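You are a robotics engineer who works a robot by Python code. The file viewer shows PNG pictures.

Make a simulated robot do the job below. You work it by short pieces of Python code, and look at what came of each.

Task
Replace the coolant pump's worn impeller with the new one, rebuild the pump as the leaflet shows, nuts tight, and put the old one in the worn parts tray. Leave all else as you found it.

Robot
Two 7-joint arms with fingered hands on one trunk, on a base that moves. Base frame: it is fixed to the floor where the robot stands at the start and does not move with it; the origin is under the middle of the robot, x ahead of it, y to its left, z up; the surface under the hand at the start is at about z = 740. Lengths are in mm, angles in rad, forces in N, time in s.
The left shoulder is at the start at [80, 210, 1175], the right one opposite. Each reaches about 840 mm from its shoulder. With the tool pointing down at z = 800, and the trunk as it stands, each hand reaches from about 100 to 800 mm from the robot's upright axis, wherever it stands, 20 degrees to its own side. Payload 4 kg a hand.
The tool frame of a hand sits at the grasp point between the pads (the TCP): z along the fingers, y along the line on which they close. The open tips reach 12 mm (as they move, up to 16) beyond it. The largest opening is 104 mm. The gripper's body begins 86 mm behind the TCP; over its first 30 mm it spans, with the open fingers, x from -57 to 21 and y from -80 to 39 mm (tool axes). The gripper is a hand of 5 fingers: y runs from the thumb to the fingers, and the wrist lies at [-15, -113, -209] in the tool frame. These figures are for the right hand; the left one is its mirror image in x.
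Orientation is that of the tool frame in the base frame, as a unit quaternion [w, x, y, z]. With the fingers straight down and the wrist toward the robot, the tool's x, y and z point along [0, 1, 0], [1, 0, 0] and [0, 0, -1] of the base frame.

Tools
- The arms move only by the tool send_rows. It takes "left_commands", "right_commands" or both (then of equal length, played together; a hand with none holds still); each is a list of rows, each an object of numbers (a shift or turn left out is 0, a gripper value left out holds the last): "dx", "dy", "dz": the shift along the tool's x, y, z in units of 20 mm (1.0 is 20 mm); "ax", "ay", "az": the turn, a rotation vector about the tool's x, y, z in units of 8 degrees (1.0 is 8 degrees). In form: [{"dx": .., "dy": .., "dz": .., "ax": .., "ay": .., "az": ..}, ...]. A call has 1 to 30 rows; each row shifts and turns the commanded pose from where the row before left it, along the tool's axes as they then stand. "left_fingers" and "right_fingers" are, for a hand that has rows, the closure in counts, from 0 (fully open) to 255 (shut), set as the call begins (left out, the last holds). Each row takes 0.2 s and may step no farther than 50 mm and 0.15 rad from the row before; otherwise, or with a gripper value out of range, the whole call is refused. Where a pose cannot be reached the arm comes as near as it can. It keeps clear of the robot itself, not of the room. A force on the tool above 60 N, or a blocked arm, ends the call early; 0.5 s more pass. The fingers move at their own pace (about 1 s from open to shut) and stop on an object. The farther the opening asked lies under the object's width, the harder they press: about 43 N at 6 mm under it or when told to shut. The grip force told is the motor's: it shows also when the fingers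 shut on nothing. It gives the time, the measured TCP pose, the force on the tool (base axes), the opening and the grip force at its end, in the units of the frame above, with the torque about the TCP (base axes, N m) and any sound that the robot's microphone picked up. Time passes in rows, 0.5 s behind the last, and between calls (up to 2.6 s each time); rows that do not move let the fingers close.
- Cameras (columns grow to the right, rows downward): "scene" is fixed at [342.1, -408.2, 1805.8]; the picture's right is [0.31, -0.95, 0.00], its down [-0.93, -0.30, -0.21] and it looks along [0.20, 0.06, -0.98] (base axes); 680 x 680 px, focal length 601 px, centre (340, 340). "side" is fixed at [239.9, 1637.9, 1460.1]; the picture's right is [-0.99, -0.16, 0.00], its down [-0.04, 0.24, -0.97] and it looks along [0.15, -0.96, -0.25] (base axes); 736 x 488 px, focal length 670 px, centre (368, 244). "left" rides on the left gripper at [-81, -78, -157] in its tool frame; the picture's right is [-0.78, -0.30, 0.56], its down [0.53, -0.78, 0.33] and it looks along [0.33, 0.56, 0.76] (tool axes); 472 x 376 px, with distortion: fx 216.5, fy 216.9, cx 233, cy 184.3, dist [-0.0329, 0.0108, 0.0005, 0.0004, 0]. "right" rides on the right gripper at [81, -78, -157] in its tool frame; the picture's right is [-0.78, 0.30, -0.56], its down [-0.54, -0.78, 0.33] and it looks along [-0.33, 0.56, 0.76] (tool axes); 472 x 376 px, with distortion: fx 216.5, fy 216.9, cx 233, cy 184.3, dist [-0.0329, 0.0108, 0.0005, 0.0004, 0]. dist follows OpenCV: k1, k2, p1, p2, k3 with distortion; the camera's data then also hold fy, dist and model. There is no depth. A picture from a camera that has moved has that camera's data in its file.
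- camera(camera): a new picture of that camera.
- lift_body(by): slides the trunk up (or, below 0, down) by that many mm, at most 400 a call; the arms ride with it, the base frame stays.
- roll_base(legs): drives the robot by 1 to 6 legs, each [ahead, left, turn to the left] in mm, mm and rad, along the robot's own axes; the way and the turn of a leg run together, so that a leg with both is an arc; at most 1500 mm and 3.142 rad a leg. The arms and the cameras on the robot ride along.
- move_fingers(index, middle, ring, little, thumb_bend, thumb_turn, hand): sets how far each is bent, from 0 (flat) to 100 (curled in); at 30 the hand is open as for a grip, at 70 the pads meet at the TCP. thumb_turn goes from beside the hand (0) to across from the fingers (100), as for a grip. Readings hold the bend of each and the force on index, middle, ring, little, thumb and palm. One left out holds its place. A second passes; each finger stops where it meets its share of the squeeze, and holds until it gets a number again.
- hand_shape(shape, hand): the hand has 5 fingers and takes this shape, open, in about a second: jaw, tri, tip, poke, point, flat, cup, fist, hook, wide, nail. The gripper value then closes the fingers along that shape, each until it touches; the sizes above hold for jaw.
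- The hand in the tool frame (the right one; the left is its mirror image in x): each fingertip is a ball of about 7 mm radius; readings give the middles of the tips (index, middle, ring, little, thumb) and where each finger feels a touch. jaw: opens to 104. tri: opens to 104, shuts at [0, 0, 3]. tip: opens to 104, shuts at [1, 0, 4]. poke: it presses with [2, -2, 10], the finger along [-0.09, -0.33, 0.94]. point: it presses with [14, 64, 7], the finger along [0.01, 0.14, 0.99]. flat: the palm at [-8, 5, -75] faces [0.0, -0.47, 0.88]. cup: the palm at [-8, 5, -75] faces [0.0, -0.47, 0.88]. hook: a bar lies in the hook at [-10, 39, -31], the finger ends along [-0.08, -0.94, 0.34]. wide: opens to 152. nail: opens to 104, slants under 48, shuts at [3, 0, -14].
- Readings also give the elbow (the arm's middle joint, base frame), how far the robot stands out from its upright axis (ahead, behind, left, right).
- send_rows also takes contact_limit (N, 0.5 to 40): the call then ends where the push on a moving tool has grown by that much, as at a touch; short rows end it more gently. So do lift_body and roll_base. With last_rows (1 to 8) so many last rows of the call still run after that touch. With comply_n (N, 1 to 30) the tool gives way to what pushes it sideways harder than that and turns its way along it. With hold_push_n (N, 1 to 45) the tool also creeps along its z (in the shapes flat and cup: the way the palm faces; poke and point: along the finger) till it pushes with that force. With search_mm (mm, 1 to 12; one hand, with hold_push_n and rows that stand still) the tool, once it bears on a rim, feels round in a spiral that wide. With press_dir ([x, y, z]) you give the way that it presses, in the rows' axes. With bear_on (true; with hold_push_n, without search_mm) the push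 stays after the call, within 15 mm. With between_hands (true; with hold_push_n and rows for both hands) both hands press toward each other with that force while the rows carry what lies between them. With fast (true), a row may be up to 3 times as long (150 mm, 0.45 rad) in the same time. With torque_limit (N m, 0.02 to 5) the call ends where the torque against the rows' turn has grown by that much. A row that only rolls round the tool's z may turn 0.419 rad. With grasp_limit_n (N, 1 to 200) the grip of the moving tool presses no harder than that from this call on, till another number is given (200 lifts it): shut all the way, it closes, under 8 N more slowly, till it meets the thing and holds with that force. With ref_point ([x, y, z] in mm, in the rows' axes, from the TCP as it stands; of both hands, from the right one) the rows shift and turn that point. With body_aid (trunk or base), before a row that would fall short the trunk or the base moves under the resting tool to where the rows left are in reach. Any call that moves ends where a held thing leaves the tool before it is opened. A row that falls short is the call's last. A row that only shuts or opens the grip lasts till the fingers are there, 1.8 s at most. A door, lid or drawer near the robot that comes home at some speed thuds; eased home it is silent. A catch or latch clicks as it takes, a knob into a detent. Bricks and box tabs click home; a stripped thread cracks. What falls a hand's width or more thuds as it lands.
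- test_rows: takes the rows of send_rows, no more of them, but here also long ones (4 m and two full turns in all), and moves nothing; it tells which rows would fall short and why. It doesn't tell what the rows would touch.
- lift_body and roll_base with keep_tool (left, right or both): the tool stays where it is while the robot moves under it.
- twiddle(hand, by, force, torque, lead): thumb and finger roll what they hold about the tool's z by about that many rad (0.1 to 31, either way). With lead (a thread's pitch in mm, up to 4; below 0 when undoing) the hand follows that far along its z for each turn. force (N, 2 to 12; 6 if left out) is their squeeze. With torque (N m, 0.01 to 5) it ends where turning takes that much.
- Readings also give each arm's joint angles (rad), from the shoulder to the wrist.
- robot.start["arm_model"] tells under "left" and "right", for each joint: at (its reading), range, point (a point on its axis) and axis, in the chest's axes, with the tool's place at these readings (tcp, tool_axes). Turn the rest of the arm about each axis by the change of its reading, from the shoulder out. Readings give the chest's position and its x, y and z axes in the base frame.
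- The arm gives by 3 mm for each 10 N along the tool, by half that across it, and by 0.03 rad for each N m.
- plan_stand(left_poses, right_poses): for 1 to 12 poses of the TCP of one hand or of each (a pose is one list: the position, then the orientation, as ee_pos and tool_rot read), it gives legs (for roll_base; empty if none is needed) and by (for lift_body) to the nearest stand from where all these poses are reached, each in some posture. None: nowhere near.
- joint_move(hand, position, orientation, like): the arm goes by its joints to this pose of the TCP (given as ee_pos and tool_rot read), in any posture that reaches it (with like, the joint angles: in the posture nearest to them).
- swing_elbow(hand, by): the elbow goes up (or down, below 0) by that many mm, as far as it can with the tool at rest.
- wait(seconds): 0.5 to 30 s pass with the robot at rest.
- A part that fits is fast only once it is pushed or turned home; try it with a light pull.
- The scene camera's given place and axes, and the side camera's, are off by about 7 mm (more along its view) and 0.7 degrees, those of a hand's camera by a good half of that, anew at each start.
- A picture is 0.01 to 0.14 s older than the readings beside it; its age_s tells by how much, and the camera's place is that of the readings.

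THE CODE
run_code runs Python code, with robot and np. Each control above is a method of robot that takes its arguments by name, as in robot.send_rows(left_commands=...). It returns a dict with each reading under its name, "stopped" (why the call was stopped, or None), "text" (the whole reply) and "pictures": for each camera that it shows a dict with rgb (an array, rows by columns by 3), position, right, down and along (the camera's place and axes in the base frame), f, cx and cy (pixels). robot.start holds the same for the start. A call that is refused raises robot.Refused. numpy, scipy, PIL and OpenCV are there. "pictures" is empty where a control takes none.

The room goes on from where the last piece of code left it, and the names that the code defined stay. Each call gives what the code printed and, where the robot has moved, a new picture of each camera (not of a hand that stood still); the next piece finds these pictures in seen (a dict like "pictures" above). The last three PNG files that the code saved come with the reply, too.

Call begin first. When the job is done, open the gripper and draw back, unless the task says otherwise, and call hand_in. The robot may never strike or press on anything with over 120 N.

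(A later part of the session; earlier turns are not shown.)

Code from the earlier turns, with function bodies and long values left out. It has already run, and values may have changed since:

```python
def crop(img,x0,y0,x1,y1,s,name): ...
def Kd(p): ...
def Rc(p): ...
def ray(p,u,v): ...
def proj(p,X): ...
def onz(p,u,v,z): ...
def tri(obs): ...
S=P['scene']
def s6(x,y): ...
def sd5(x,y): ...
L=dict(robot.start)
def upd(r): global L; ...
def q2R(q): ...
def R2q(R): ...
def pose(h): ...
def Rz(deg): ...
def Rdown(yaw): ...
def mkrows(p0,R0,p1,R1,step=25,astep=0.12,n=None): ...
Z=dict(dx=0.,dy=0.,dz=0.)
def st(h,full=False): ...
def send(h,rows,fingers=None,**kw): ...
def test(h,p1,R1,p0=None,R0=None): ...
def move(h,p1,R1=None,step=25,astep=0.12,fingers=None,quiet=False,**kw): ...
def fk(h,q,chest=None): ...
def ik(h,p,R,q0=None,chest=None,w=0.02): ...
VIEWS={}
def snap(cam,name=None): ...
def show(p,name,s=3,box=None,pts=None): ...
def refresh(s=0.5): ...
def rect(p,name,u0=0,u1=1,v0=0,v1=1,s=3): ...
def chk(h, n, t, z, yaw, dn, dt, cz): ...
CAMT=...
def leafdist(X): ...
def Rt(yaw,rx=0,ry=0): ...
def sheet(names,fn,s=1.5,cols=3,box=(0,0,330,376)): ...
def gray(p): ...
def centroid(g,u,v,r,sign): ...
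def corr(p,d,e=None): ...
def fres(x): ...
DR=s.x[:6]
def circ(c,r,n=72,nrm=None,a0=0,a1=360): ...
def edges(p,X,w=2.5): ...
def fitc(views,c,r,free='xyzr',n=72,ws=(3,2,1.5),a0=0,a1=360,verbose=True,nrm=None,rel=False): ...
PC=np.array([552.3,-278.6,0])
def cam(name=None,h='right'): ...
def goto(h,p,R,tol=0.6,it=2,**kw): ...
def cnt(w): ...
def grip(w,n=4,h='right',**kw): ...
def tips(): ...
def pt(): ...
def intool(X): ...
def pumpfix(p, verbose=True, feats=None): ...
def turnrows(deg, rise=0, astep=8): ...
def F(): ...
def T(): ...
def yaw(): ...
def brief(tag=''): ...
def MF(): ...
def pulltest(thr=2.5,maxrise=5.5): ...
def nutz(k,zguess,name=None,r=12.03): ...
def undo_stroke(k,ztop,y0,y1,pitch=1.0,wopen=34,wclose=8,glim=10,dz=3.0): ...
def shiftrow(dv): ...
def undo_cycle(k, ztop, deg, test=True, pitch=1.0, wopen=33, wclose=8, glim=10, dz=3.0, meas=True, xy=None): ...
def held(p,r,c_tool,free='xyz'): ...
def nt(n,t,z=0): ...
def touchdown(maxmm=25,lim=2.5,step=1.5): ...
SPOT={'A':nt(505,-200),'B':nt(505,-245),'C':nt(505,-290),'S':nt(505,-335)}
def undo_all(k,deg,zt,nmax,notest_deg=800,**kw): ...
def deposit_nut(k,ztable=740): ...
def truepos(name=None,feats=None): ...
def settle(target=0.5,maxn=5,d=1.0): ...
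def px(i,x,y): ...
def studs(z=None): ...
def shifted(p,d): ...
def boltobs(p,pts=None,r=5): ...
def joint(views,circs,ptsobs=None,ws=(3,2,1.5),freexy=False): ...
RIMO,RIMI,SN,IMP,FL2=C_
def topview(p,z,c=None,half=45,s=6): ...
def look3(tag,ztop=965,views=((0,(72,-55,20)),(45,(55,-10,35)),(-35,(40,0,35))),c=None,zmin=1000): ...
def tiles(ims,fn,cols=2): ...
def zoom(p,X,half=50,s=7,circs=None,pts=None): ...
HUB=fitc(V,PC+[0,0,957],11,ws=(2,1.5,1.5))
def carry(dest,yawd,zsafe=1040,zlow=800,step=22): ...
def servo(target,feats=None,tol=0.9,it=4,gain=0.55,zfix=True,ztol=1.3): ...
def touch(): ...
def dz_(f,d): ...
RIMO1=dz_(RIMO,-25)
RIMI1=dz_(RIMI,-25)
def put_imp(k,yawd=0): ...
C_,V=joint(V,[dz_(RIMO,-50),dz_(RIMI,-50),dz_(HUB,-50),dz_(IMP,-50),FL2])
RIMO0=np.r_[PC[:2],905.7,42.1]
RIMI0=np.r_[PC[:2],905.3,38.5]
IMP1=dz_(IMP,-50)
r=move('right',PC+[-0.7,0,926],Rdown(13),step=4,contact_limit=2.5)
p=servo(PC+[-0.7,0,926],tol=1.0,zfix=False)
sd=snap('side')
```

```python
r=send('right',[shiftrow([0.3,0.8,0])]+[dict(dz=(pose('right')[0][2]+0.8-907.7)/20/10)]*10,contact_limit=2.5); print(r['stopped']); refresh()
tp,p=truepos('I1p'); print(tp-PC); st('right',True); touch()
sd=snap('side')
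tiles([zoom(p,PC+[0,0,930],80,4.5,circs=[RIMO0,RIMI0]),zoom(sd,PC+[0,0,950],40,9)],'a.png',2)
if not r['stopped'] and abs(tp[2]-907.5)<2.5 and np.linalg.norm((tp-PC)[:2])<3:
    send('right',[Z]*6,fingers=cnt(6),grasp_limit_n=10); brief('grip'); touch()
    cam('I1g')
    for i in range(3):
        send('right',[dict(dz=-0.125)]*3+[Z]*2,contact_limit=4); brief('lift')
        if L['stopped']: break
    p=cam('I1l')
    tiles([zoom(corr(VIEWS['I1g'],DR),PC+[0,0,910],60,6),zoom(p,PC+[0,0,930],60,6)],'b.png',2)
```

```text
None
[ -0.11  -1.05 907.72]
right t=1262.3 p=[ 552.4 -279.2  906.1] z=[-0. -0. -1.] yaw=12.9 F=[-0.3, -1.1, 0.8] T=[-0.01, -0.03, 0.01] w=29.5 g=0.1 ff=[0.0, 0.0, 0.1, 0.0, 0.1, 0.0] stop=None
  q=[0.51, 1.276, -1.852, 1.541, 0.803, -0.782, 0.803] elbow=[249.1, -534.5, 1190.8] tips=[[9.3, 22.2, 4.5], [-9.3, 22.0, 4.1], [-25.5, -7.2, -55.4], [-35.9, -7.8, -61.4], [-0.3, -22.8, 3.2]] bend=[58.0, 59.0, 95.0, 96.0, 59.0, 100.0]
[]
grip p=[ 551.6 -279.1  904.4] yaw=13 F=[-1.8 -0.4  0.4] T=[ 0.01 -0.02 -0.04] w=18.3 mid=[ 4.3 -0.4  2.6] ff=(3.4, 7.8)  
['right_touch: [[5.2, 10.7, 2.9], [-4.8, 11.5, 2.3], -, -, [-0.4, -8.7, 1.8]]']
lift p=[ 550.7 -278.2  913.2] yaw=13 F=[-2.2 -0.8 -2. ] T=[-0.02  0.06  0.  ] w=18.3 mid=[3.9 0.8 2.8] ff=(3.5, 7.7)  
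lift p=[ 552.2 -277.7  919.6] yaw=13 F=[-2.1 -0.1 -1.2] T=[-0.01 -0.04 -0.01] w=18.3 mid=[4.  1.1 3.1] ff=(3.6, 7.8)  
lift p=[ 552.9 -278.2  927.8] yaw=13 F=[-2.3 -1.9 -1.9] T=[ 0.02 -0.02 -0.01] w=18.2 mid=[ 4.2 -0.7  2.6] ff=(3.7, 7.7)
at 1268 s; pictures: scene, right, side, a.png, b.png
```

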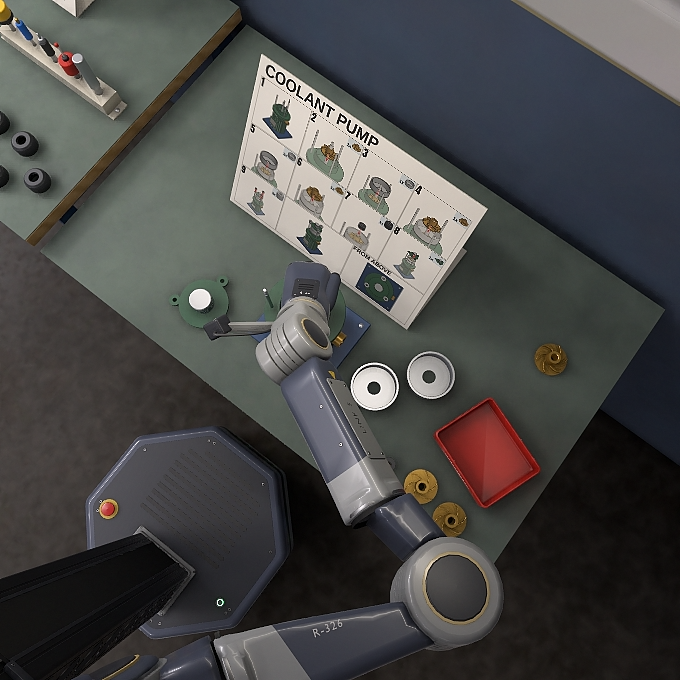

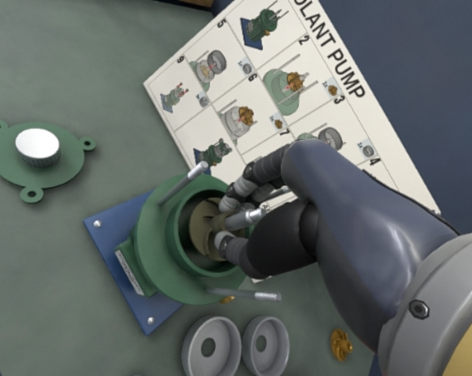

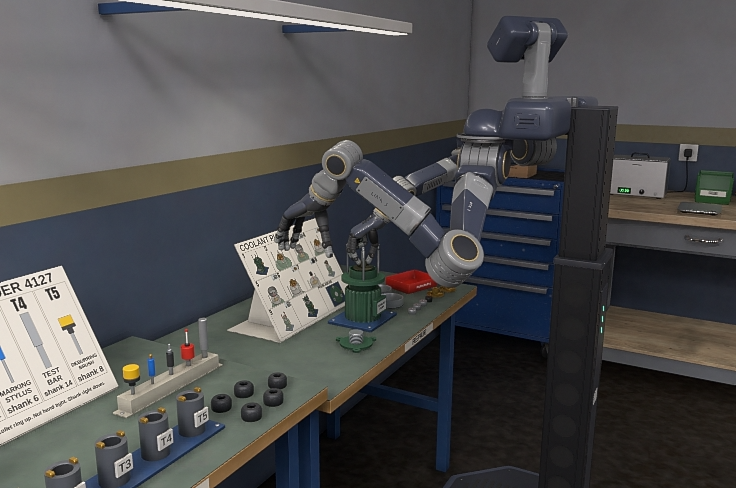

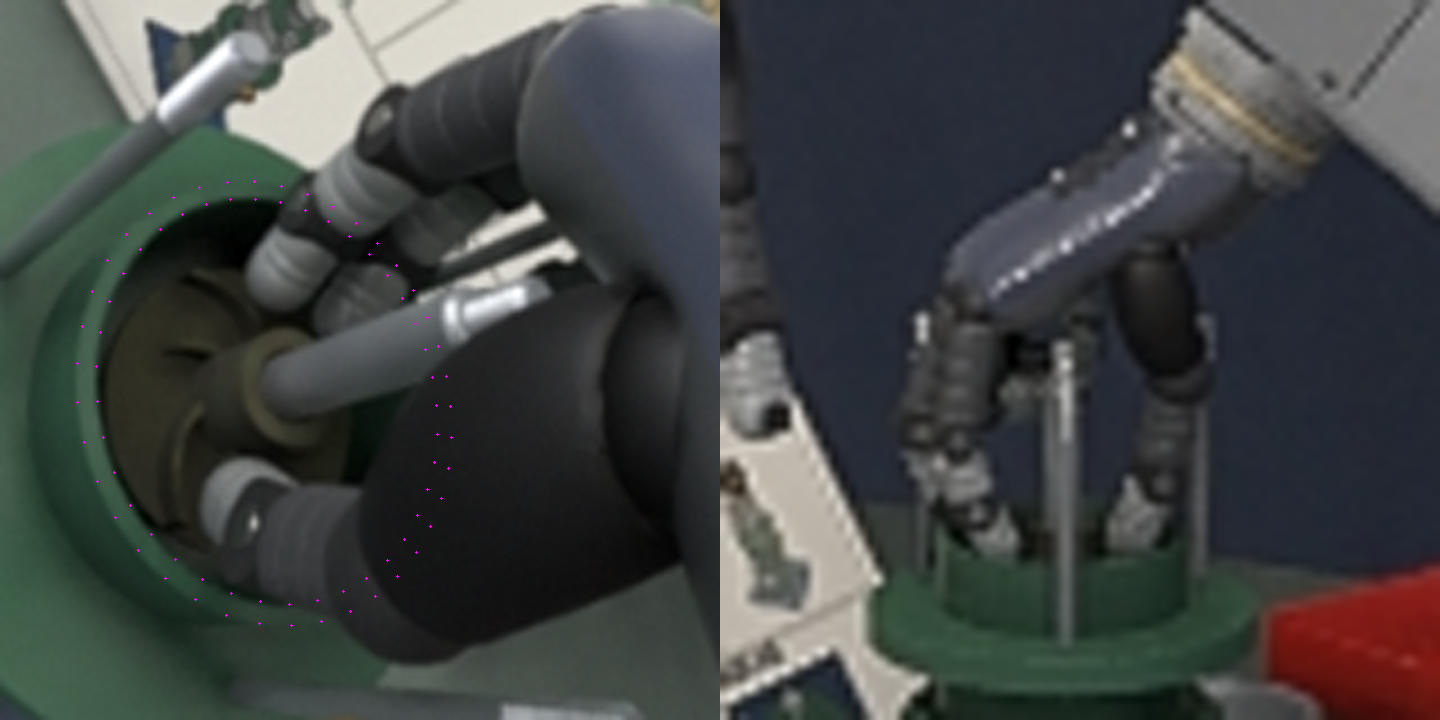

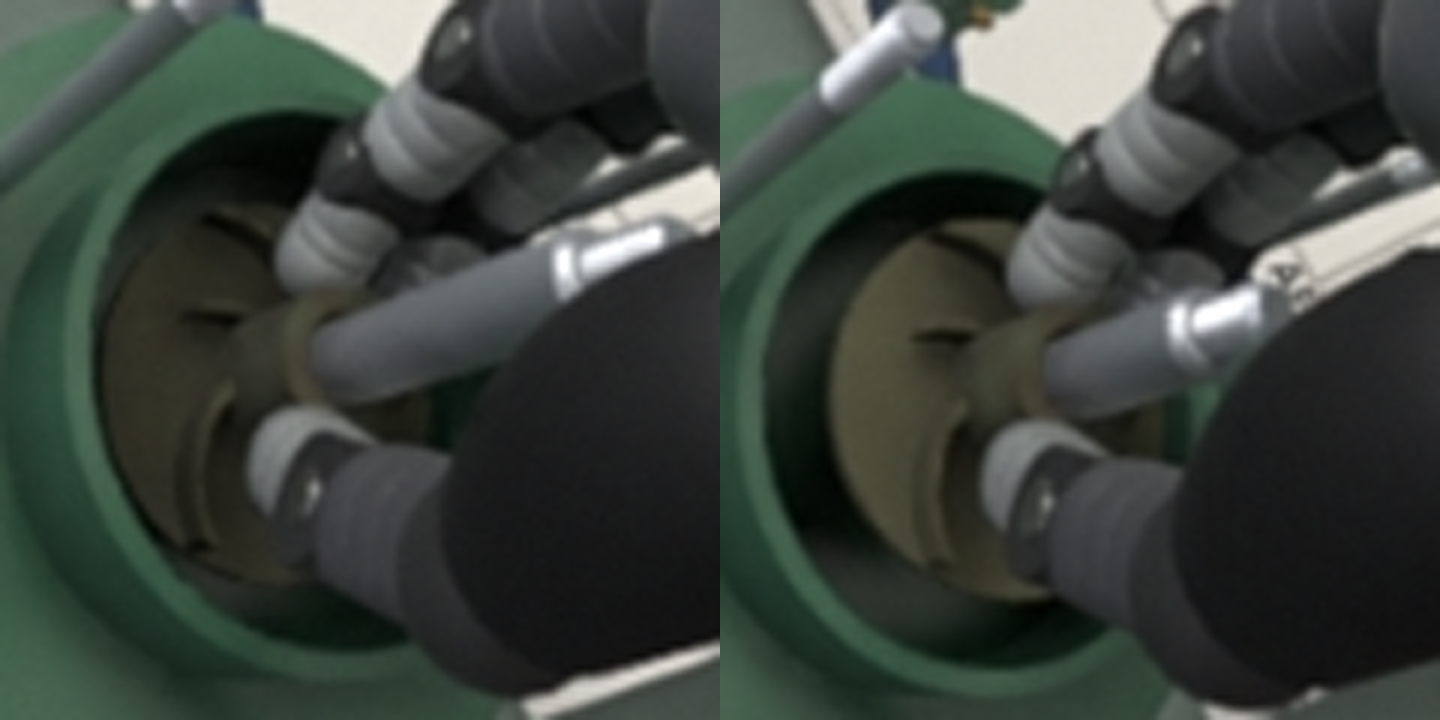

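```python
send('right',[shiftrow([-0.8,-0.2,0])])
for i in range(4):
    send('right',[dict(dz=-0.15)]*7+[Z]*2,contact_limit=4); brief('lift')
    if L['stopped']: break
if not L['stopped']:
    p=cam('I1m')
    off=SPOT['I3'][:2]-onz(S,422.5,486.5,765)[:2]; print('scene offset',off)
    TRAY=np.r_[np.mean([onz(S,u,v,770)[:2] for u,v in[(492,398),(540,469),(484,507),(435,434)]],0)+off,0]; print(TRAY)
    carry(TRAY,0,zlow=830)
    p2=cam('I1t')
    tiles([zoom(p,PC+[0,0,1005],60,6),zoom(p2,TRAY+[0,0,760],100,3.6,pts=[TRAY+[0,0,742]])],'b.png',2)
```

```text
lift p=[ 551.2 -277.2  949. ] yaw=13 F=[-2.4  0.2 -1.4] T=[-0.01 -0.01  0.01] w=17.4 mid=[ 3.5 -0.6  2.6] ff=(3.2, 6.9)  
lift p=[ 551.4 -278.6  969.4] yaw=13 F=[ 0.1  0.7 -1.5] T=[-0.01  0.    0.01] w=14.6 mid=[ 3.7 -0.1  3.9] ff=(5.1, 7.8)  
lift p=[ 551.8 -277.7  991.6] yaw=13 F=[-0.4  0.1 -2.2] T=[-0.01  0.02 -0.05] w=15.2 mid=[4.9 0.7 2.6] ff=(5.1, 7.8)  
lift p=[ 550.8 -277.  1012.4] yaw=13 F=[ 0.2  0.4 -0.7] T=[0.02 0.01 0.01] w=13.7 mid=[4.8 0.2 3.8] ff=(6.4, 7.7)  
scene offset [-10.23  -2.32]
[ 436.53 -639.81    0.  ]
right t=1284.8 p=[ 437.1 -641.1  829.6] z=[ 0.  0. -1.] yaw=-0.1 F=[0.0, 0.1, -0.1] T=[-0.02, 0.0, 0.01] w=14.6 g=9.7 ff=[5.3, 5.4, 0.0, 0.1, 8.1, 0.1] stop=None
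at 1285 s; pictures: scene, right, side, b.png
```

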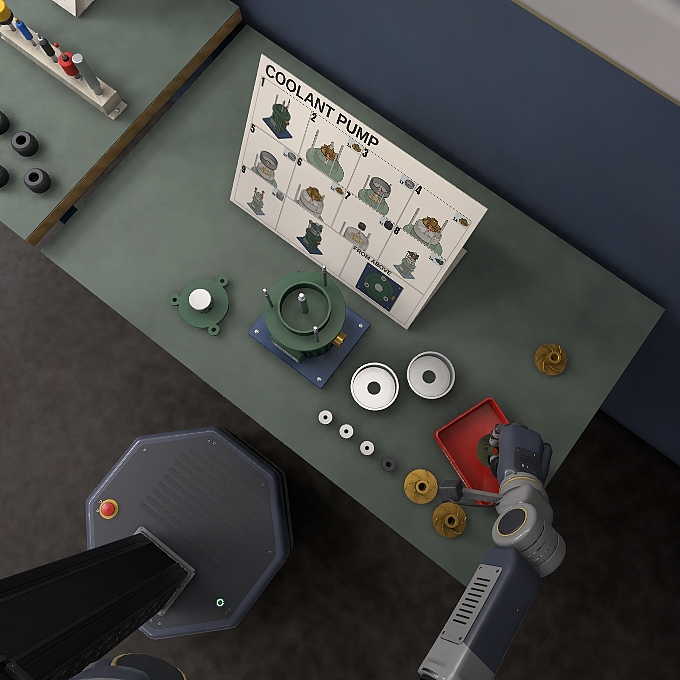

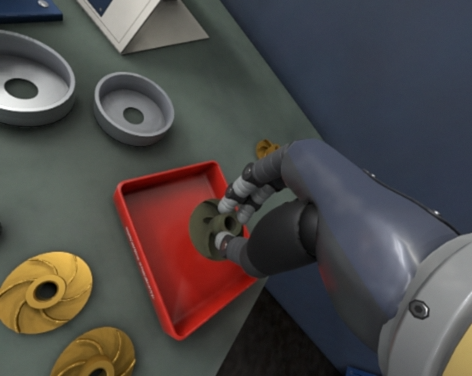

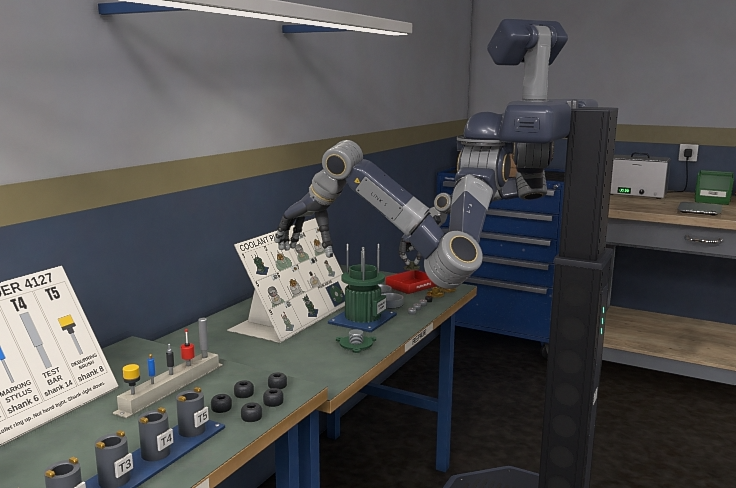

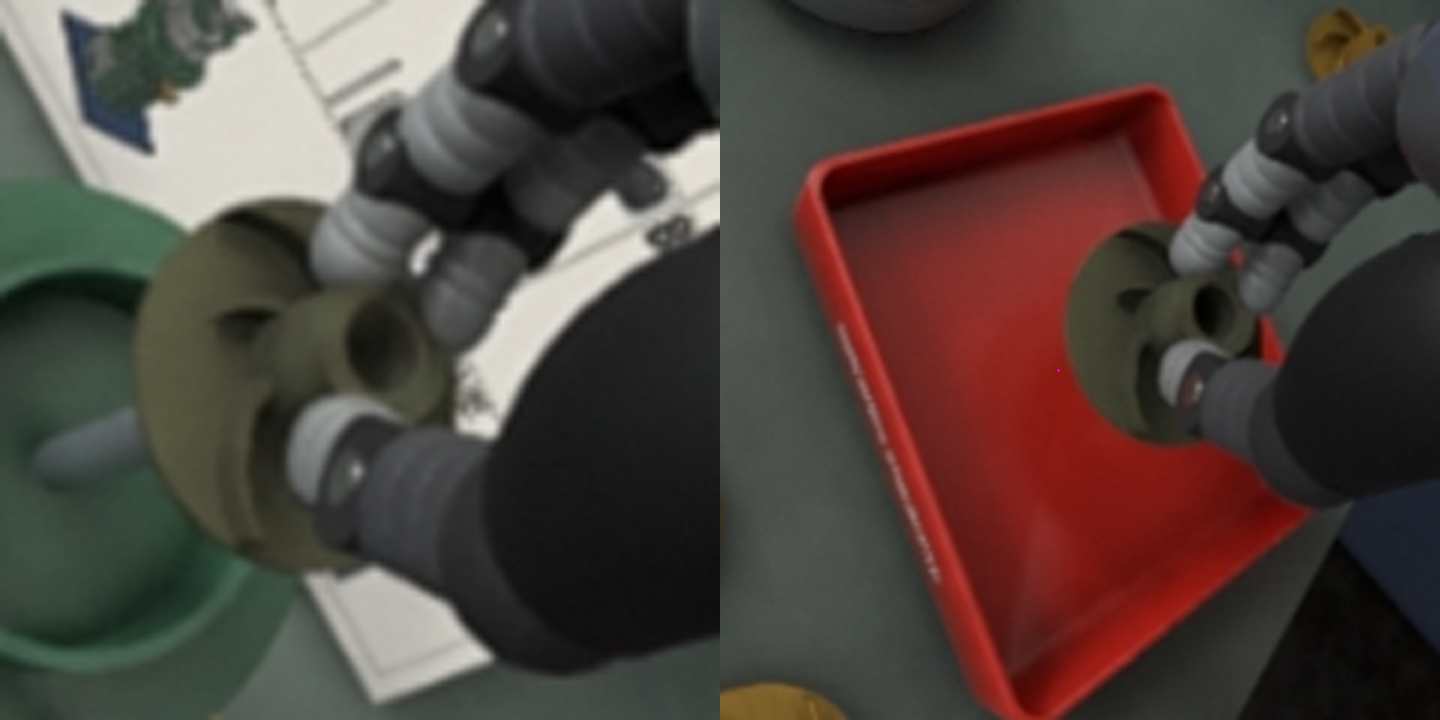

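```python
move('right',TRAY+[0,0,790],Rdown(0),step=10,contact_limit=4)
if touchdown(30,lim=2.5):
    send('right',[Z]*3); settle(0.0); grip(36,5); send('right',[dict(dz=-0.5)]*10); refresh()
p=cam('I1e'); tiles([zoom(p,TRAY+[0,0,760],100,4)],'b.png',1)
NEW=np.r_[onz(S,550.6,359.3,744)[:2]+off,0]; print(NEW)
cp=np.array(L['chest position'])
for dzt in(0,-60,-100,-140):
    for y in(-20,-35,-50):
        print(dzt,y,ik('right',NEW+[0,0,765],Rdown(y),chest=cp+[0,0,dzt]))
st('left',True)
```

```text
right t=1286.8 p=[ 436.6 -641.2  791.9] z=[-0.  0. -1.] yaw=-0.2 F=[-0.3, -0.2, -1.7] T=[-0.02, -0.05, -0.02] w=13.7 g=10.4 ff=[6.6, 5.3, 0.0, 0.1, 8.0, 0.0] stop=None
down touch p=[ 436.9 -641.4  770.2] yaw=-0 F=[-0.1  0.  -0.7] T=[-0.01 -0.04  0.02] w=14.4 mid=[ 3.8 -0.8  3.7] ff=(7.9, 8.5)  
settled p=[ 436.9 -641.4  770.2] yaw=-0 F=[0.5 0.8 0.3] T=[-0.03  0.02 -0.01] w=14.4 mid=[ 3.8 -0.8  3.7] ff=(7.8, 8.5)  
[ 631.34 -711.07    0.  ]
0 -20 (array([ 0.37,  1.06, -1.1 ,  0.03,  1.51, -0.37, -0.65]), np.float64(47.85137014619215), np.float64(6.938893903907228e-18))
0 -35 (array([ 0.34,  1.07, -1.4 ,  0.03,  1.38, -0.33, -0.01]), np.float64(41.75713985261378), np.float64(6.938893903907228e-18))
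0 -50 (array([ 0.29,  1.07, -1.57,  0.03,  1.11, -0.38,  0.64]), np.float64(41.29849675565727), np.float64(6.938893903907228e-18))
-60 -20 (array([ 0.38,  1.16, -1.15,  0.03,  1.5 , -0.51, -0.58]), np.float64(26.229385254819974), np.float64(6.938893903907228e-18))
-60 -35 (array([ 0.34,  1.17, -1.35,  0.03,  1.36, -0.47, -0.04]), np.float64(19.52999685746969), np.float64(6.938893903907228e-18))
-60 -50 (array([ 0.29,  1.17, -1.48,  0.03,  1.13, -0.52,  0.52]), np.float64(19.022820568030472), np.float64(6.938893903907228e-18))
-100 -20 (array([ 0.38,  1.23, -1.17,  0.03,  1.5 , -0.61, -0.54]), np.float64(15.004100730162074), np.float64(6.938893903907228e-18))
-100 -35 (array([ 0.34,  1.24, -1.33,  0.03,  1.35, -0.57, -0.05]), np.float64(8.063408586054704), np.float64(3.8163916471489756e-16))
-100 -50 (array([ 0.29,  1.24, -1.44,  0.03,  1.13, -0.61,  0.47]), np.float64(7.5373103430565145), np.float64(6.938893903907228e-18))
-140 -20 (array([ 0.39,  1.3 , -1.19,  0.03,  1.49, -0.7 , -0.51]), np.float64(6.208003200831605), np.float64(6.938893903907228e-18))
-140 -35 (array([ 0.36,  1.3 , -1.33,  0.08,  1.32, -0.68, -0.01]), np.float64(0.10463092468557772), np.float64(0.044508782438793956))
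-140 -50 (array([ 0.32,  1.3 , -1.41,  0.1 ,  1.1 , -0.72,  0.47]), np.float64(0.0841308174504687), np.float64(0.0648786675252586))
left t=1296.6 p=[ 591.4  231.5 1089.8] z=[-0.   -0.01 -1.  ] yaw=-30.2 F=[0.0, -0.1, -0.2] T=[0.04, -0.03, 0.01] w=103.6 g=0.1 ff=[0.0, 0.0, 0.0, 0.1, 0.0, 0.0] stop=None
  q=[1.623, 1.058, -0.909, 1.735, 1.309, -1.623, -0.34] elbow=[270.3, 338.6, 1109.9] tips=[[-5.8, 58.0, 2.7], [11.4, 58.8, 4.1], [27.9, 59.6, -0.3], [43.2, 56.9, -18.4], [0.6, -58.1, 2.1]] bend=[30.0, 30.0, 30.0, 30.0, 30.0, 97.0]
at 1297 s; pictures: scene, right, side, b.png
```

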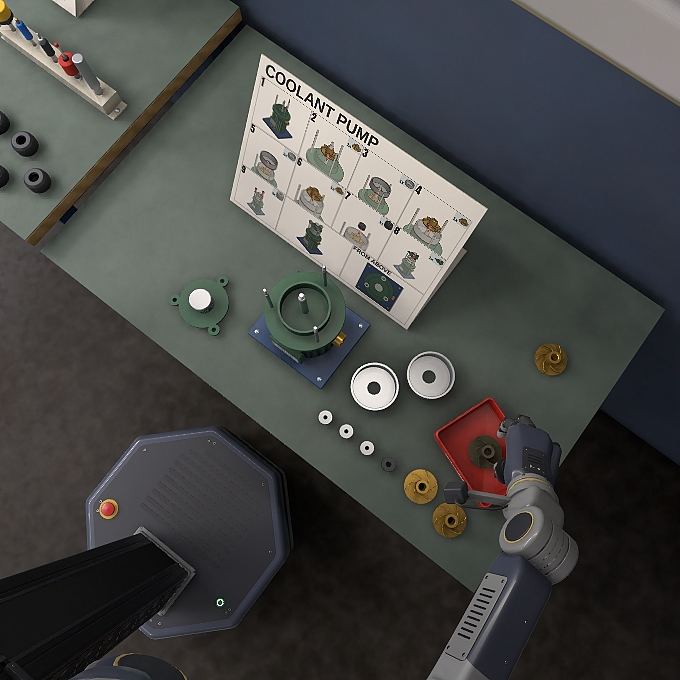

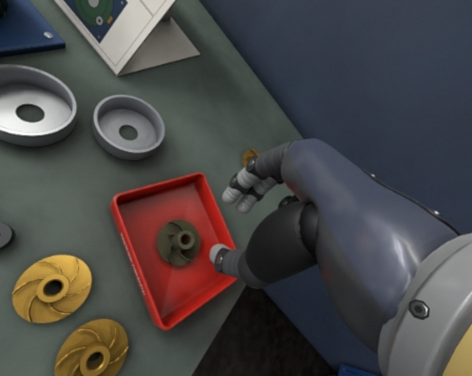

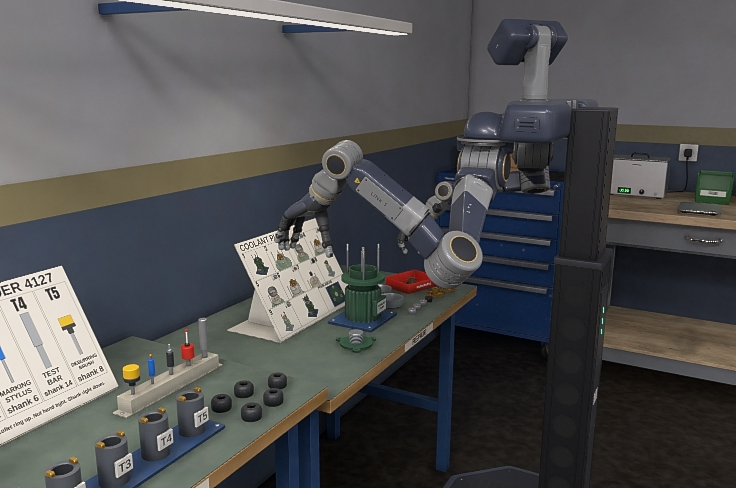

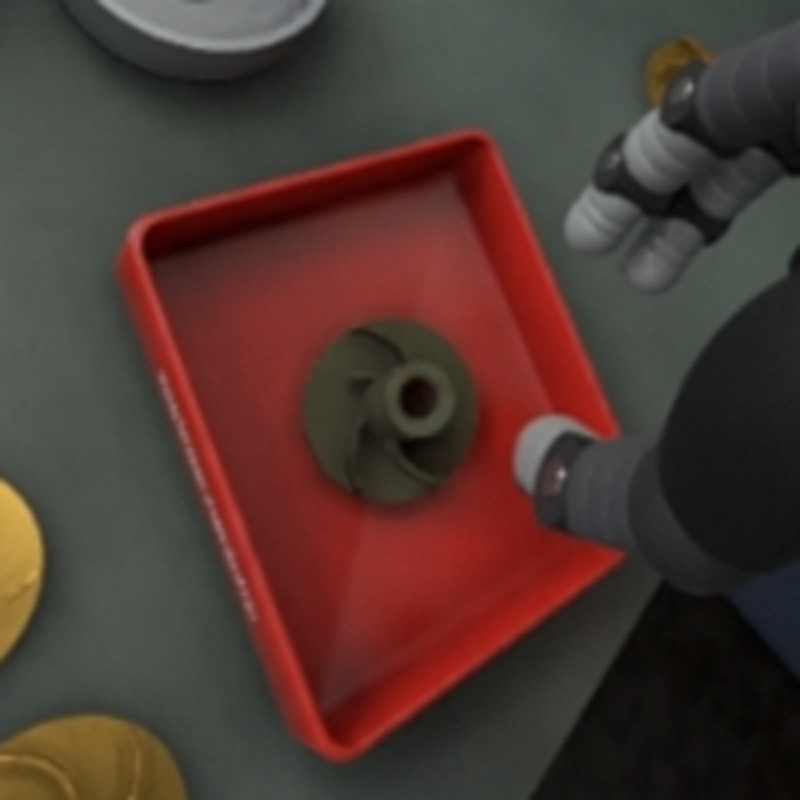

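```python
for dzt in(-180,-220,-260):
    print(dzt,ik('right',NEW+[0,0,765],Rdown(-40),chest=cp+[0,0,dzt]),ik('right',NEW+[0,0,840],Rdown(-40),chest=cp+[0,0,dzt])[1:])
move('right',np.r_[TRAY[:2],1000],Rdown(0),quiet=True)
move('right',np.r_[520,-640,1080],Rdown(-30))
move('left',(540,215,1135),Rdown(-30)); st('left',True)
r=upd(robot.lift_body(by=-220)); st('right',True); st('left',True)
test('right',NEW+[0,0,820],Rdown(-40))
```

```text
-180 (array([ 0.45,  1.34, -1.37,  0.29,  1.15, -0.78,  0.28]), np.float64(0.014439751940467972), np.float64(0.2570553955652572)) (np.float64(0.004646099543073417), np.float64(0.39040582451066613))
-220 (array([ 0.49,  1.4 , -1.36,  0.38,  1.12, -0.87,  0.32]), np.float64(0.006550830777082971), np.float64(0.34812608295781766)) (np.float64(0.004283356465846688), np.float64(0.4055942736938246))
-260 (array([ 0.51,  1.46, -1.33,  0.43,  1.12, -0.95,  0.33]), np.float64(0.00452106974434225), np.float64(0.394142319459599)) (np.float64(0.005299145948029713), np.float64(0.3877538306443299))
right t=1299.8 p=[ 520.1 -637.5 1079.1] z=[ 0.01  0.   -1.  ] yaw=-30.2 F=[-0.9, -0.8, 0.2] T=[0.01, 0.01, 0.01] w=35.6 g=0.1 ff=[0.1, 0.0, 0.0, 0.0, 0.0, 0.0] stop=None
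left t=1301.0 p=[ 538.7  214.2 1134.5] z=[ 0.  0. -1.] yaw=-30.0 F=[-0.1, 0.1, -0.6] T=[0.02, 0.02, 0.0] w=103.6 g=0.0 ff=[0.0, 0.0, 0.0, 0.0, 0.0, 0.0] stop=None
left t=1301.0 p=[ 538.7  214.2 1134.5] z=[ 0.  0. -1.] yaw=-30.0 F=[-0.1, 0.1, -0.6] T=[0.02, 0.02, 0.0] w=103.6 g=0.0 ff=[0.0, 0.0, 0.0, 0.0, 0.0, 0.0] stop=None
  q=[1.688, 1.1, -0.812, 1.909, 1.419, -1.756, -0.208] elbow=[254.5, 345.4, 1122.1] tips=[[-5.8, 58.0, 2.7], [11.4, 58.8, 4.1], [27.9, 59.6, -0.3], [43.2, 56.9, -18.4], [0.6, -58.1, 2.1]] bend=[30.0, 30.0, 30.0, 30.0, 30.0, 97.0]
right t=1304.2 p=[ 519.9 -636.7  860.5] z=[ 0.    0.01 -1.  ] yaw=-30.0 F=[-0.5, 0.7, -0.3] T=[0.02, -0.02, 0.01] w=35.6 g=0.0 ff=[0.1, 0.0, 0.0, 0.0, 0.1, 0.0] stop=None
  q=[1.04, 1.658, -1.614, 1.344, 1.323, -0.981, 0.6] elbow=[110.3, -605.8, 1078.4] tips=[[8.5, 25.7, 3.9], [-9.2, 25.5, 3.3], [-25.0, -6.4, -55.8], [-36.8, -9.0, -61.8], [-1.8, -25.1, 3.2]] bend=[56.0, 56.0, 95.0, 96.0, 56.0, 100.0]
left t=1304.2 p=[540.  215.1 916. ] z=[ 0. -0. -1.] yaw=-30.0 F=[-0.1, 0.6, 0.4] T=[0.02, -0.02, 0.01] w=103.6 g=0.0 ff=[0.0, 0.0, 0.0, 0.0, 0.0, 0.1] stop=None
  q=[1.695, 1.105, -0.824, 1.911, 1.424, -1.745, -0.206] elbow=[252.6, 349.7, 904.3] tips=[[-5.8, 58.0, 2.7], [11.4, 58.8, 4.1], [27.9, 59.6, -0.3], [43.2, 56.9, -18.4], [0.6, -58.1, 2.1]] bend=[30.0, 30.0, 30.0, 30.0, 30.0, 97.0]
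every row is in reach
right fingertips at the last pose, as now bent (base frame): [[657.0, -721.0, 815.0], [645.0, -735.0, 815.0], [610.0, -726.0, 875.0], [602.0, -733.0, 881.0], [611.0, -696.0, 816.0]]
at 1304 s; pictures: scene, right, left, side
```

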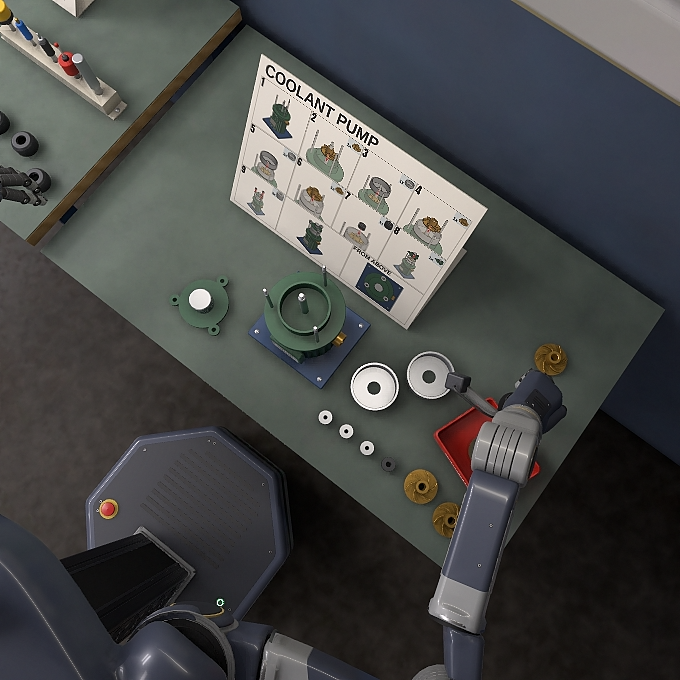

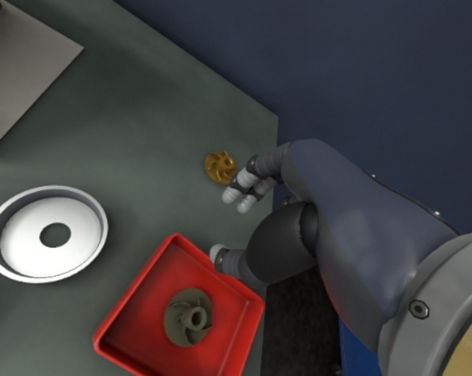

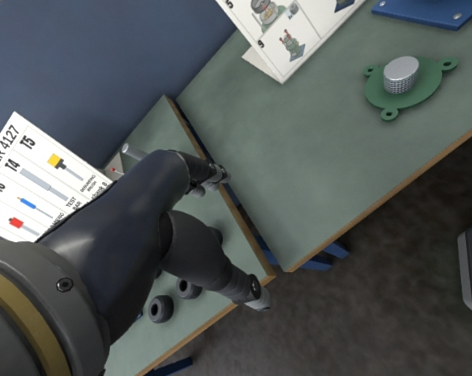

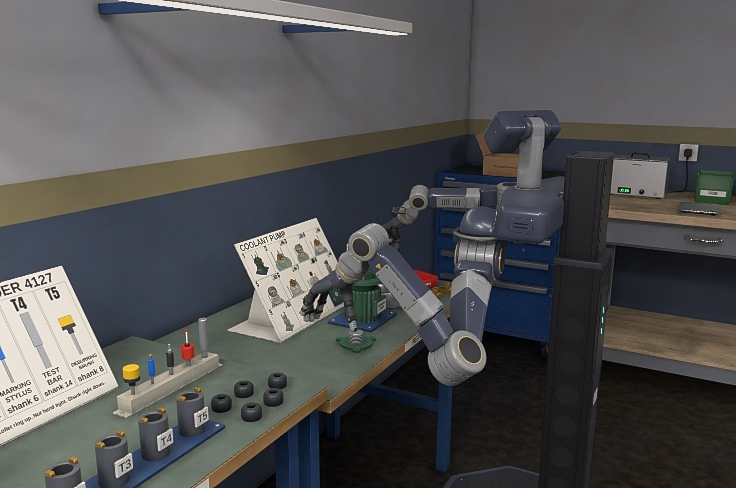

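```python
def find_imp(guess,name='last'):
    p=cam(name)
    img=p['rgb'].astype(float); m=((img[...,0]>img[...,2]*1.8+8)&(img[...,1]>img[...,2]*1.3)&(img[...,1]>img[...,0]*0.5)).astype(np.uint8)
    x=fitc([p],np.r_[guess[:2],744],29.04,'xy',ws=(6,4,3,2,1.5)); xh=fitc([p],np.r_[x[:2],765],11.08,'xy',ws=(2,1.5,1.5))
    return x,xh,p
goto('right',NEW+[0,0,815],Rdown(-40),tol=2,it=1)
x,xh,p=find_imp(NEW,'N0')
tiles([zoom(p,xh[:3],50,8,circs=[x,xh])],'b.png',1)
```

```text
right t=1306.8 p=[ 632.5 -709.9  814.1] z=[ 0.  0. -1.] yaw=-40.0 F=[0.5, 0.3, 0.9] T=[0.0, 0.03, -0.02] w=35.6 g=0.1 ff=[0.0, 0.0, 0.1, 0.0, 0.1, 0.1] stop=None
fit [ 628.91 -712.14  744.     29.04] med 0.4 n 12
fit [ 627.9  -712.43  765.     11.08] med 0.13 n 6
at 1307 s; pictures: scene, right, side, b.png
```

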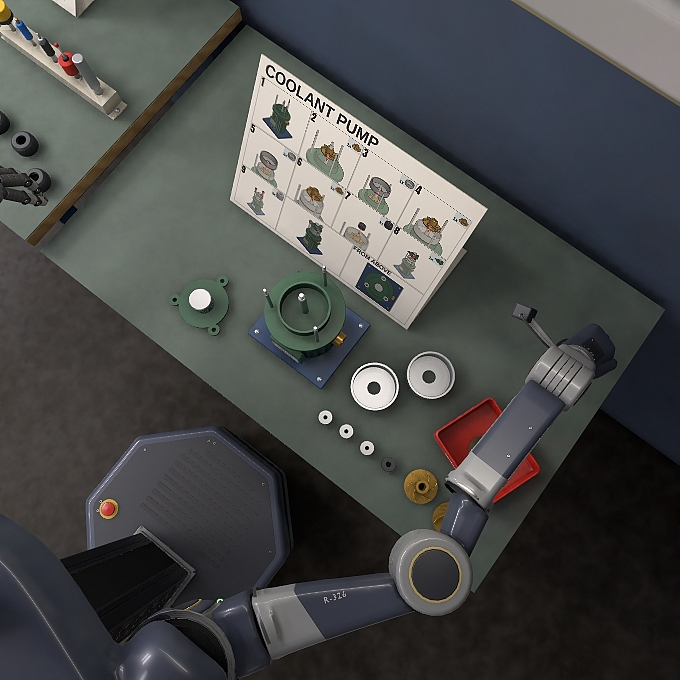

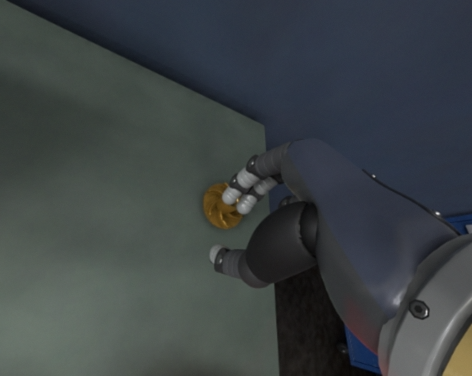

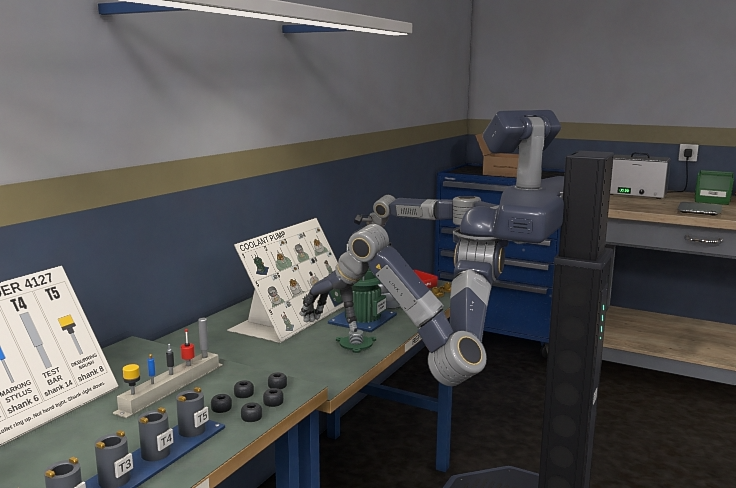

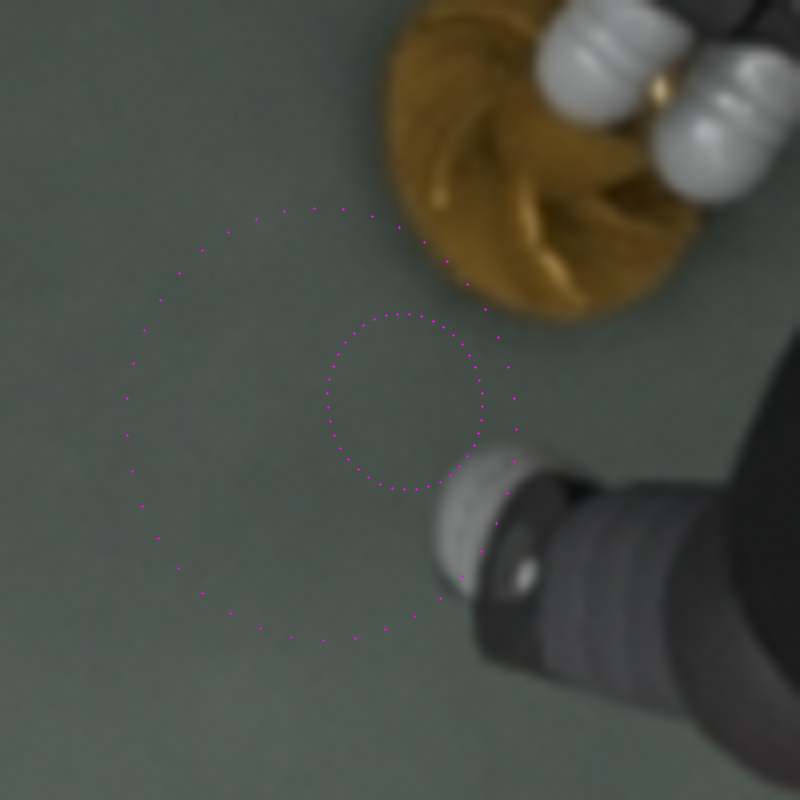

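```python
p=corr(VIEWS['N0'],DR); print(p['position'],p['along'],VIEWS['N0']['pose'], {k:v for k,v in VIEWS['N0'].items() if k in('age_s','position')})
print(onz(p,224,205,744), onz(S,550.6,359.3,744), NEW)
q=corr(seen['right'],DR); print(q['position'],onz(q,224,205,744))
pe=corr(VIEWS['I1e'],DR); print(onz(pe,250,160,744), onz(pe,178,243,747))
pt_=corr(VIEWS['I1t'],DR); print(onz(pt_,266,152,744))
print(tri([(p,224,205),(S,550.6,359.3)]))
print(proj(seen['scene'],[pose('right')[0],fk('right',L['right_joint angles'])[2][5]]))
print(L['text'][-700:])
```

```text
[ 624.79 -604.14  968.21] [ 0.21 -0.61 -0.76] (array([ 632.5, -709.9,  814.1]), array([[ 0.64,  0.77,  0.  ],
       [ 0.77, -0.64,  0.  ],
       [ 0.  , -0.  , -1.  ]])) {'position': array([ 624.9, -600.5,  973.1]), 'age_s': 0.118}
[ 662.13 -760.63  744.  ] [ 641.57 -708.75  744.  ] [ 631.34 -711.07    0.  ]
[ 624.79 -604.14  968.21] [ 662.13 -760.63  744.  ]
[ 635.14 -700.91  744.  ] [ 435.63 -641.42  747.  ]
[ 637.86 -706.24  744.  ]
(array([ 631.24, -687.87,  837.23]), [array([-3.1, 22.5]), array([ 5.6, -8.1])])
[[564.29 357.13]
 [559.69 384.77]]
h: 35.6
right_grip_force: 0.1
right_shape: tri
right_bend: [56.0, 56.0, 95.0, 96.0, 56.0, 100.0]
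right_finger forces: [0.0, 0.0, 0.1, 0.0, 0.1, 0.1]
right_fingertips: [[8.5, 25.7, 3.9], [-9.2, 25.5, 3.3], [-25.0, -6.4, -55.8], [-36.8, -9.0, -61.8], [-1.8, -25.1, 3.2]]
right_joint angles: [0.536, 1.527, -1.583, 0.463, 1.349, -0.909, 0.372]
right_elbow: [250.9, -547.4, 1038.3]
right joints allow a turn about the tool's z of: [0.524, -0.524]
trunk travel left (down, up): [-424.0, 416.0]
robot x, y, heading: [68.7, -83.4, -0.336]
stands out: [799.0, 270.0, 535.0, 474.0]
chest position: [68.6, -82.6, 1051.6]
chest axes: [[0.9436, -0.331, -0.0025], [0.331, 0.9436, -0.0004], [0.0025, -0.0005, 1.0]]
at 1307 s; pictures: none, as the robot has not moved
```

```python
print('corner now',onz(p,265,124,740),'scene',onz(S,664,310,740))
Rp=Rdown(-30); pp=np.array([519.9,-636.7,860.5]); q=dict(VIEWS['N0']); q['position']=pp+Rp@CAMT['right'][0]; M=Rp@Rc(VIEWS['N0']).T.dot(VIEWS['N0']['pose'][1]).T; q['right'],q['down'],q['along']=M.T; q=corr(q,DR)
print('before: imp',onz(q,220,167,744),'corner',onz(q,278,117,740),'worn',onz(q,188,317,747))
refresh(); p2=cam('N1'); st('right',True)
sc=snap('scene'); sd=snap('side')
tiles([show(p,'tmp_.bmp',1.5),show(p2,'tmp_.bmp',1.5),show(sc,'tmp_.bmp',4,(490,280,660,420)),show(sd,'tmp_.bmp',5,(330,190,470,302))],'a.png')
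```

```text
corner now [ 794.3  -897.38  740.  ] scene [ 796.17 -885.98  740.  ]
before: imp [ 633.02 -710.55  744.  ] corner [ 787.06 -892.13  740.  ] worn [ 435.06 -639.64  747.  ]
right t=1307.3 p=[ 632.3 -710.1  813.9] z=[ 0.  0. -1.] yaw=-40.2 F=[-0.3, -0.1, -0.3] T=[-0.01, -0.02, 0.0] w=35.6 g=0.2 ff=[0.1, 0.0, 0.1, 0.0, 0.0, 0.0] stop=None
  q=[0.536, 1.527, -1.583, 0.463, 1.349, -0.909, 0.372] elbow=[250.9, -547.4, 1038.3] tips=[[8.5, 25.7, 3.9], [-9.2, 25.5, 3.3], [-25.0, -6.4, -55.8], [-36.8, -9.0, -61.8], [-1.8, -25.1, 3.2]] bend=[56.0, 56.0, 95.0, 96.0, 56.0, 100.0]
at 1307 s; pictures: scene, side, a.png
```

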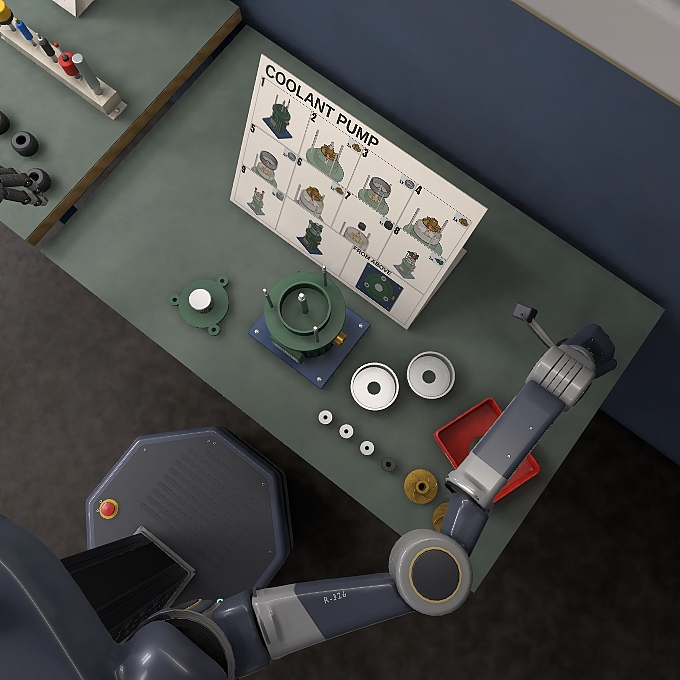

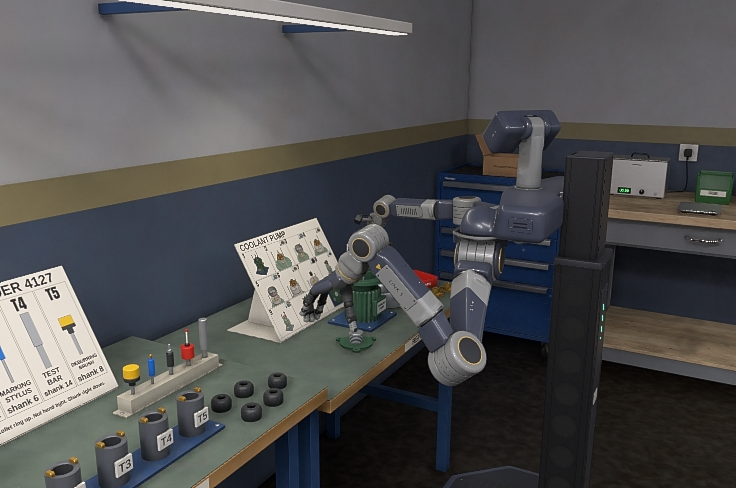

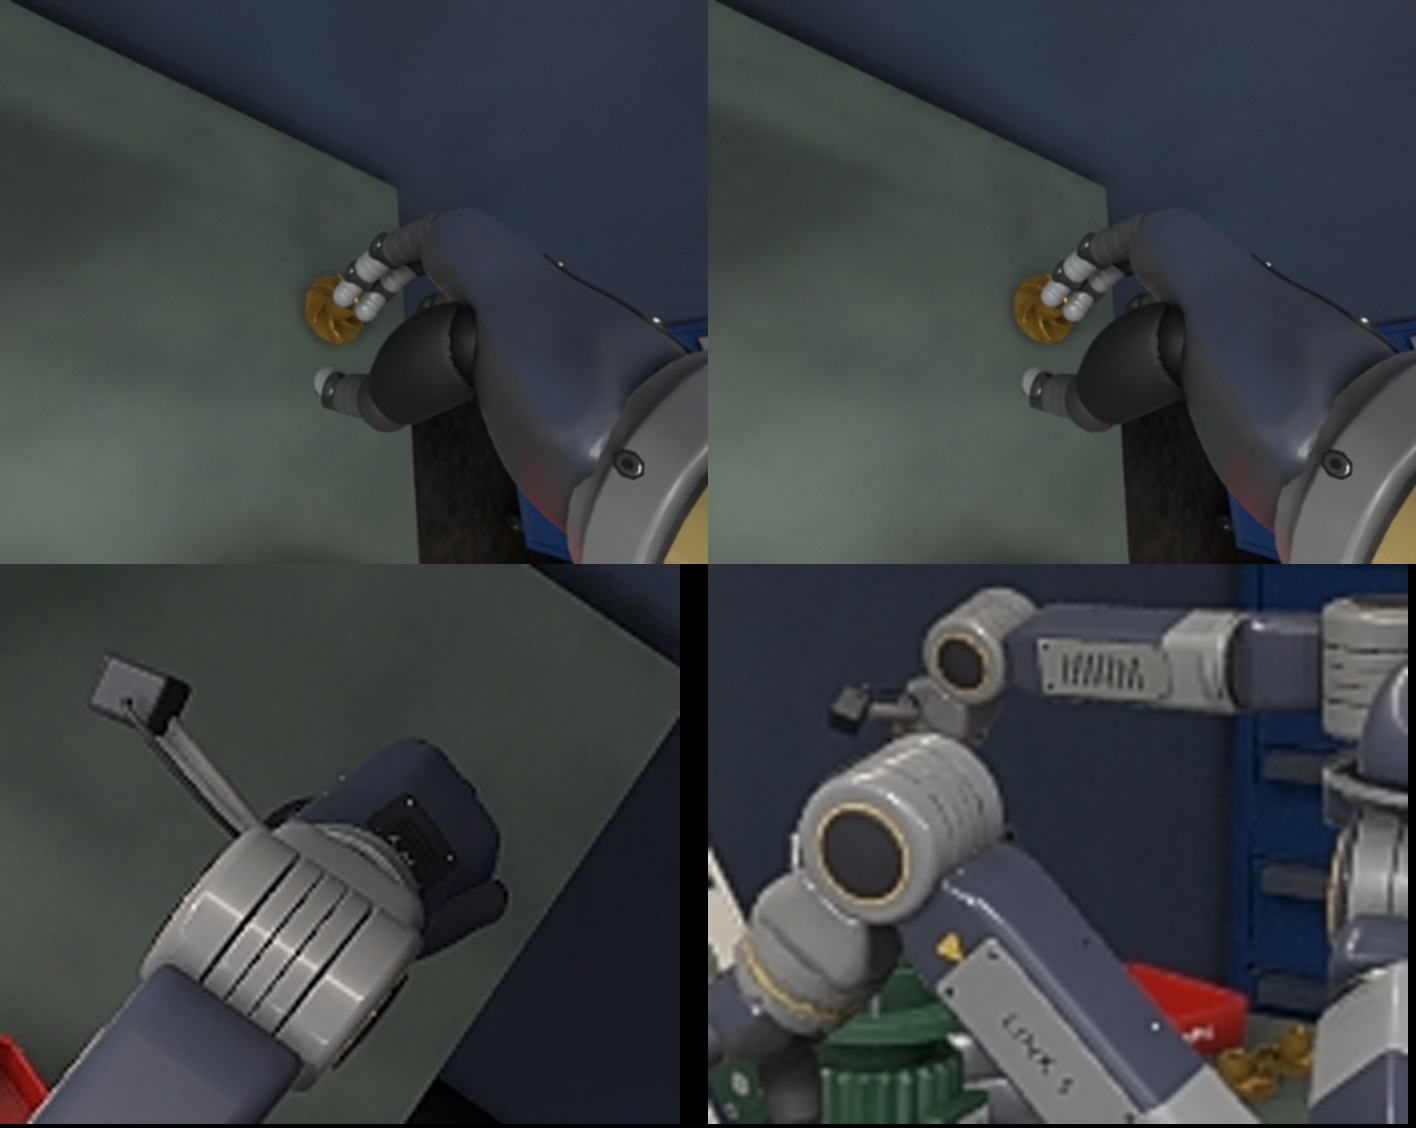

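```python
NEW=np.array([660.,-759,0])
move('right',np.r_[600,-680,860],Rdown(-40),step=12)
r=upd(robot.roll_base(legs=[[50,-60,0]])); print(r['stopped'],r['robot x, y, heading']); st('right',True); st('left')
print([k for k in r.keys() if k not in robot.start])
cp=np.array(L['chest position']); print(ik('right',NEW+[0,0,765],Rdown(-40)))
refresh(); p=cam('N2'); print(proj(p,NEW+[0,0,744]))
tiles([zoom(p,NEW+[0,0,750],60,7,circs=[np.r_[NEW[:2],744,29]])],'b.png',1)
```

```text
right t=1309.0 p=[ 600.7 -681.3  860.2] z=[-0.01 -0.   -1.  ] yaw=-39.8 F=[-0.5, -0.1, 0.6] T=[0.06, 0.0, -0.01] w=35.6 g=0.1 ff=[0.0, 0.0, 0.0, 0.0, 0.1, 0.1] stop=None
None [90.1, -155.3, -0.343]
right t=1310.6 p=[ 626.  -751.9  861.3] z=[-0.01 -0.   -1.  ] yaw=-39.7 F=[0.0, 0.7, -0.4] T=[0.0, 0.01, 0.04] w=35.6 g=0.0 ff=[0.0, 0.0, 0.0, 0.1, 0.1, 0.0] stop=None
  q=[0.712, 1.656, -1.639, 0.843, 1.342, -1.016, 0.579] elbow=[232.7, -650.9, 1071.0] tips=[[8.5, 25.7, 3.9], [-9.2, 25.5, 3.3], [-25.0, -6.4, -55.8], [-36.8, -9.0, -61.8], [-1.8, -25.1, 3.2]] bend=[56.0, 56.0, 95.0, 96.0, 56.0, 100.0]
left t=1310.6 p=[565.7 141.8 915.4] z=[ 0. -0. -1.] yaw=-30.0 F=[-0.3, 0.7, -0.3] T=[-0.01, 0.0, 0.03] w=103.6 g=0.0 ff=[0.1, 0.1, 0.0, 0.0, 0.0, 0.1] stop=None
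[]
(array([ 0.52,  1.39, -1.36,  0.51,  1.04, -0.91,  0.44]), np.float64(0.0019258198202966837), np.float64(0.47783536399915505))
[[178.08 214.6 ]]
at 1311 s; pictures: scene, right, left, side, b.png
```

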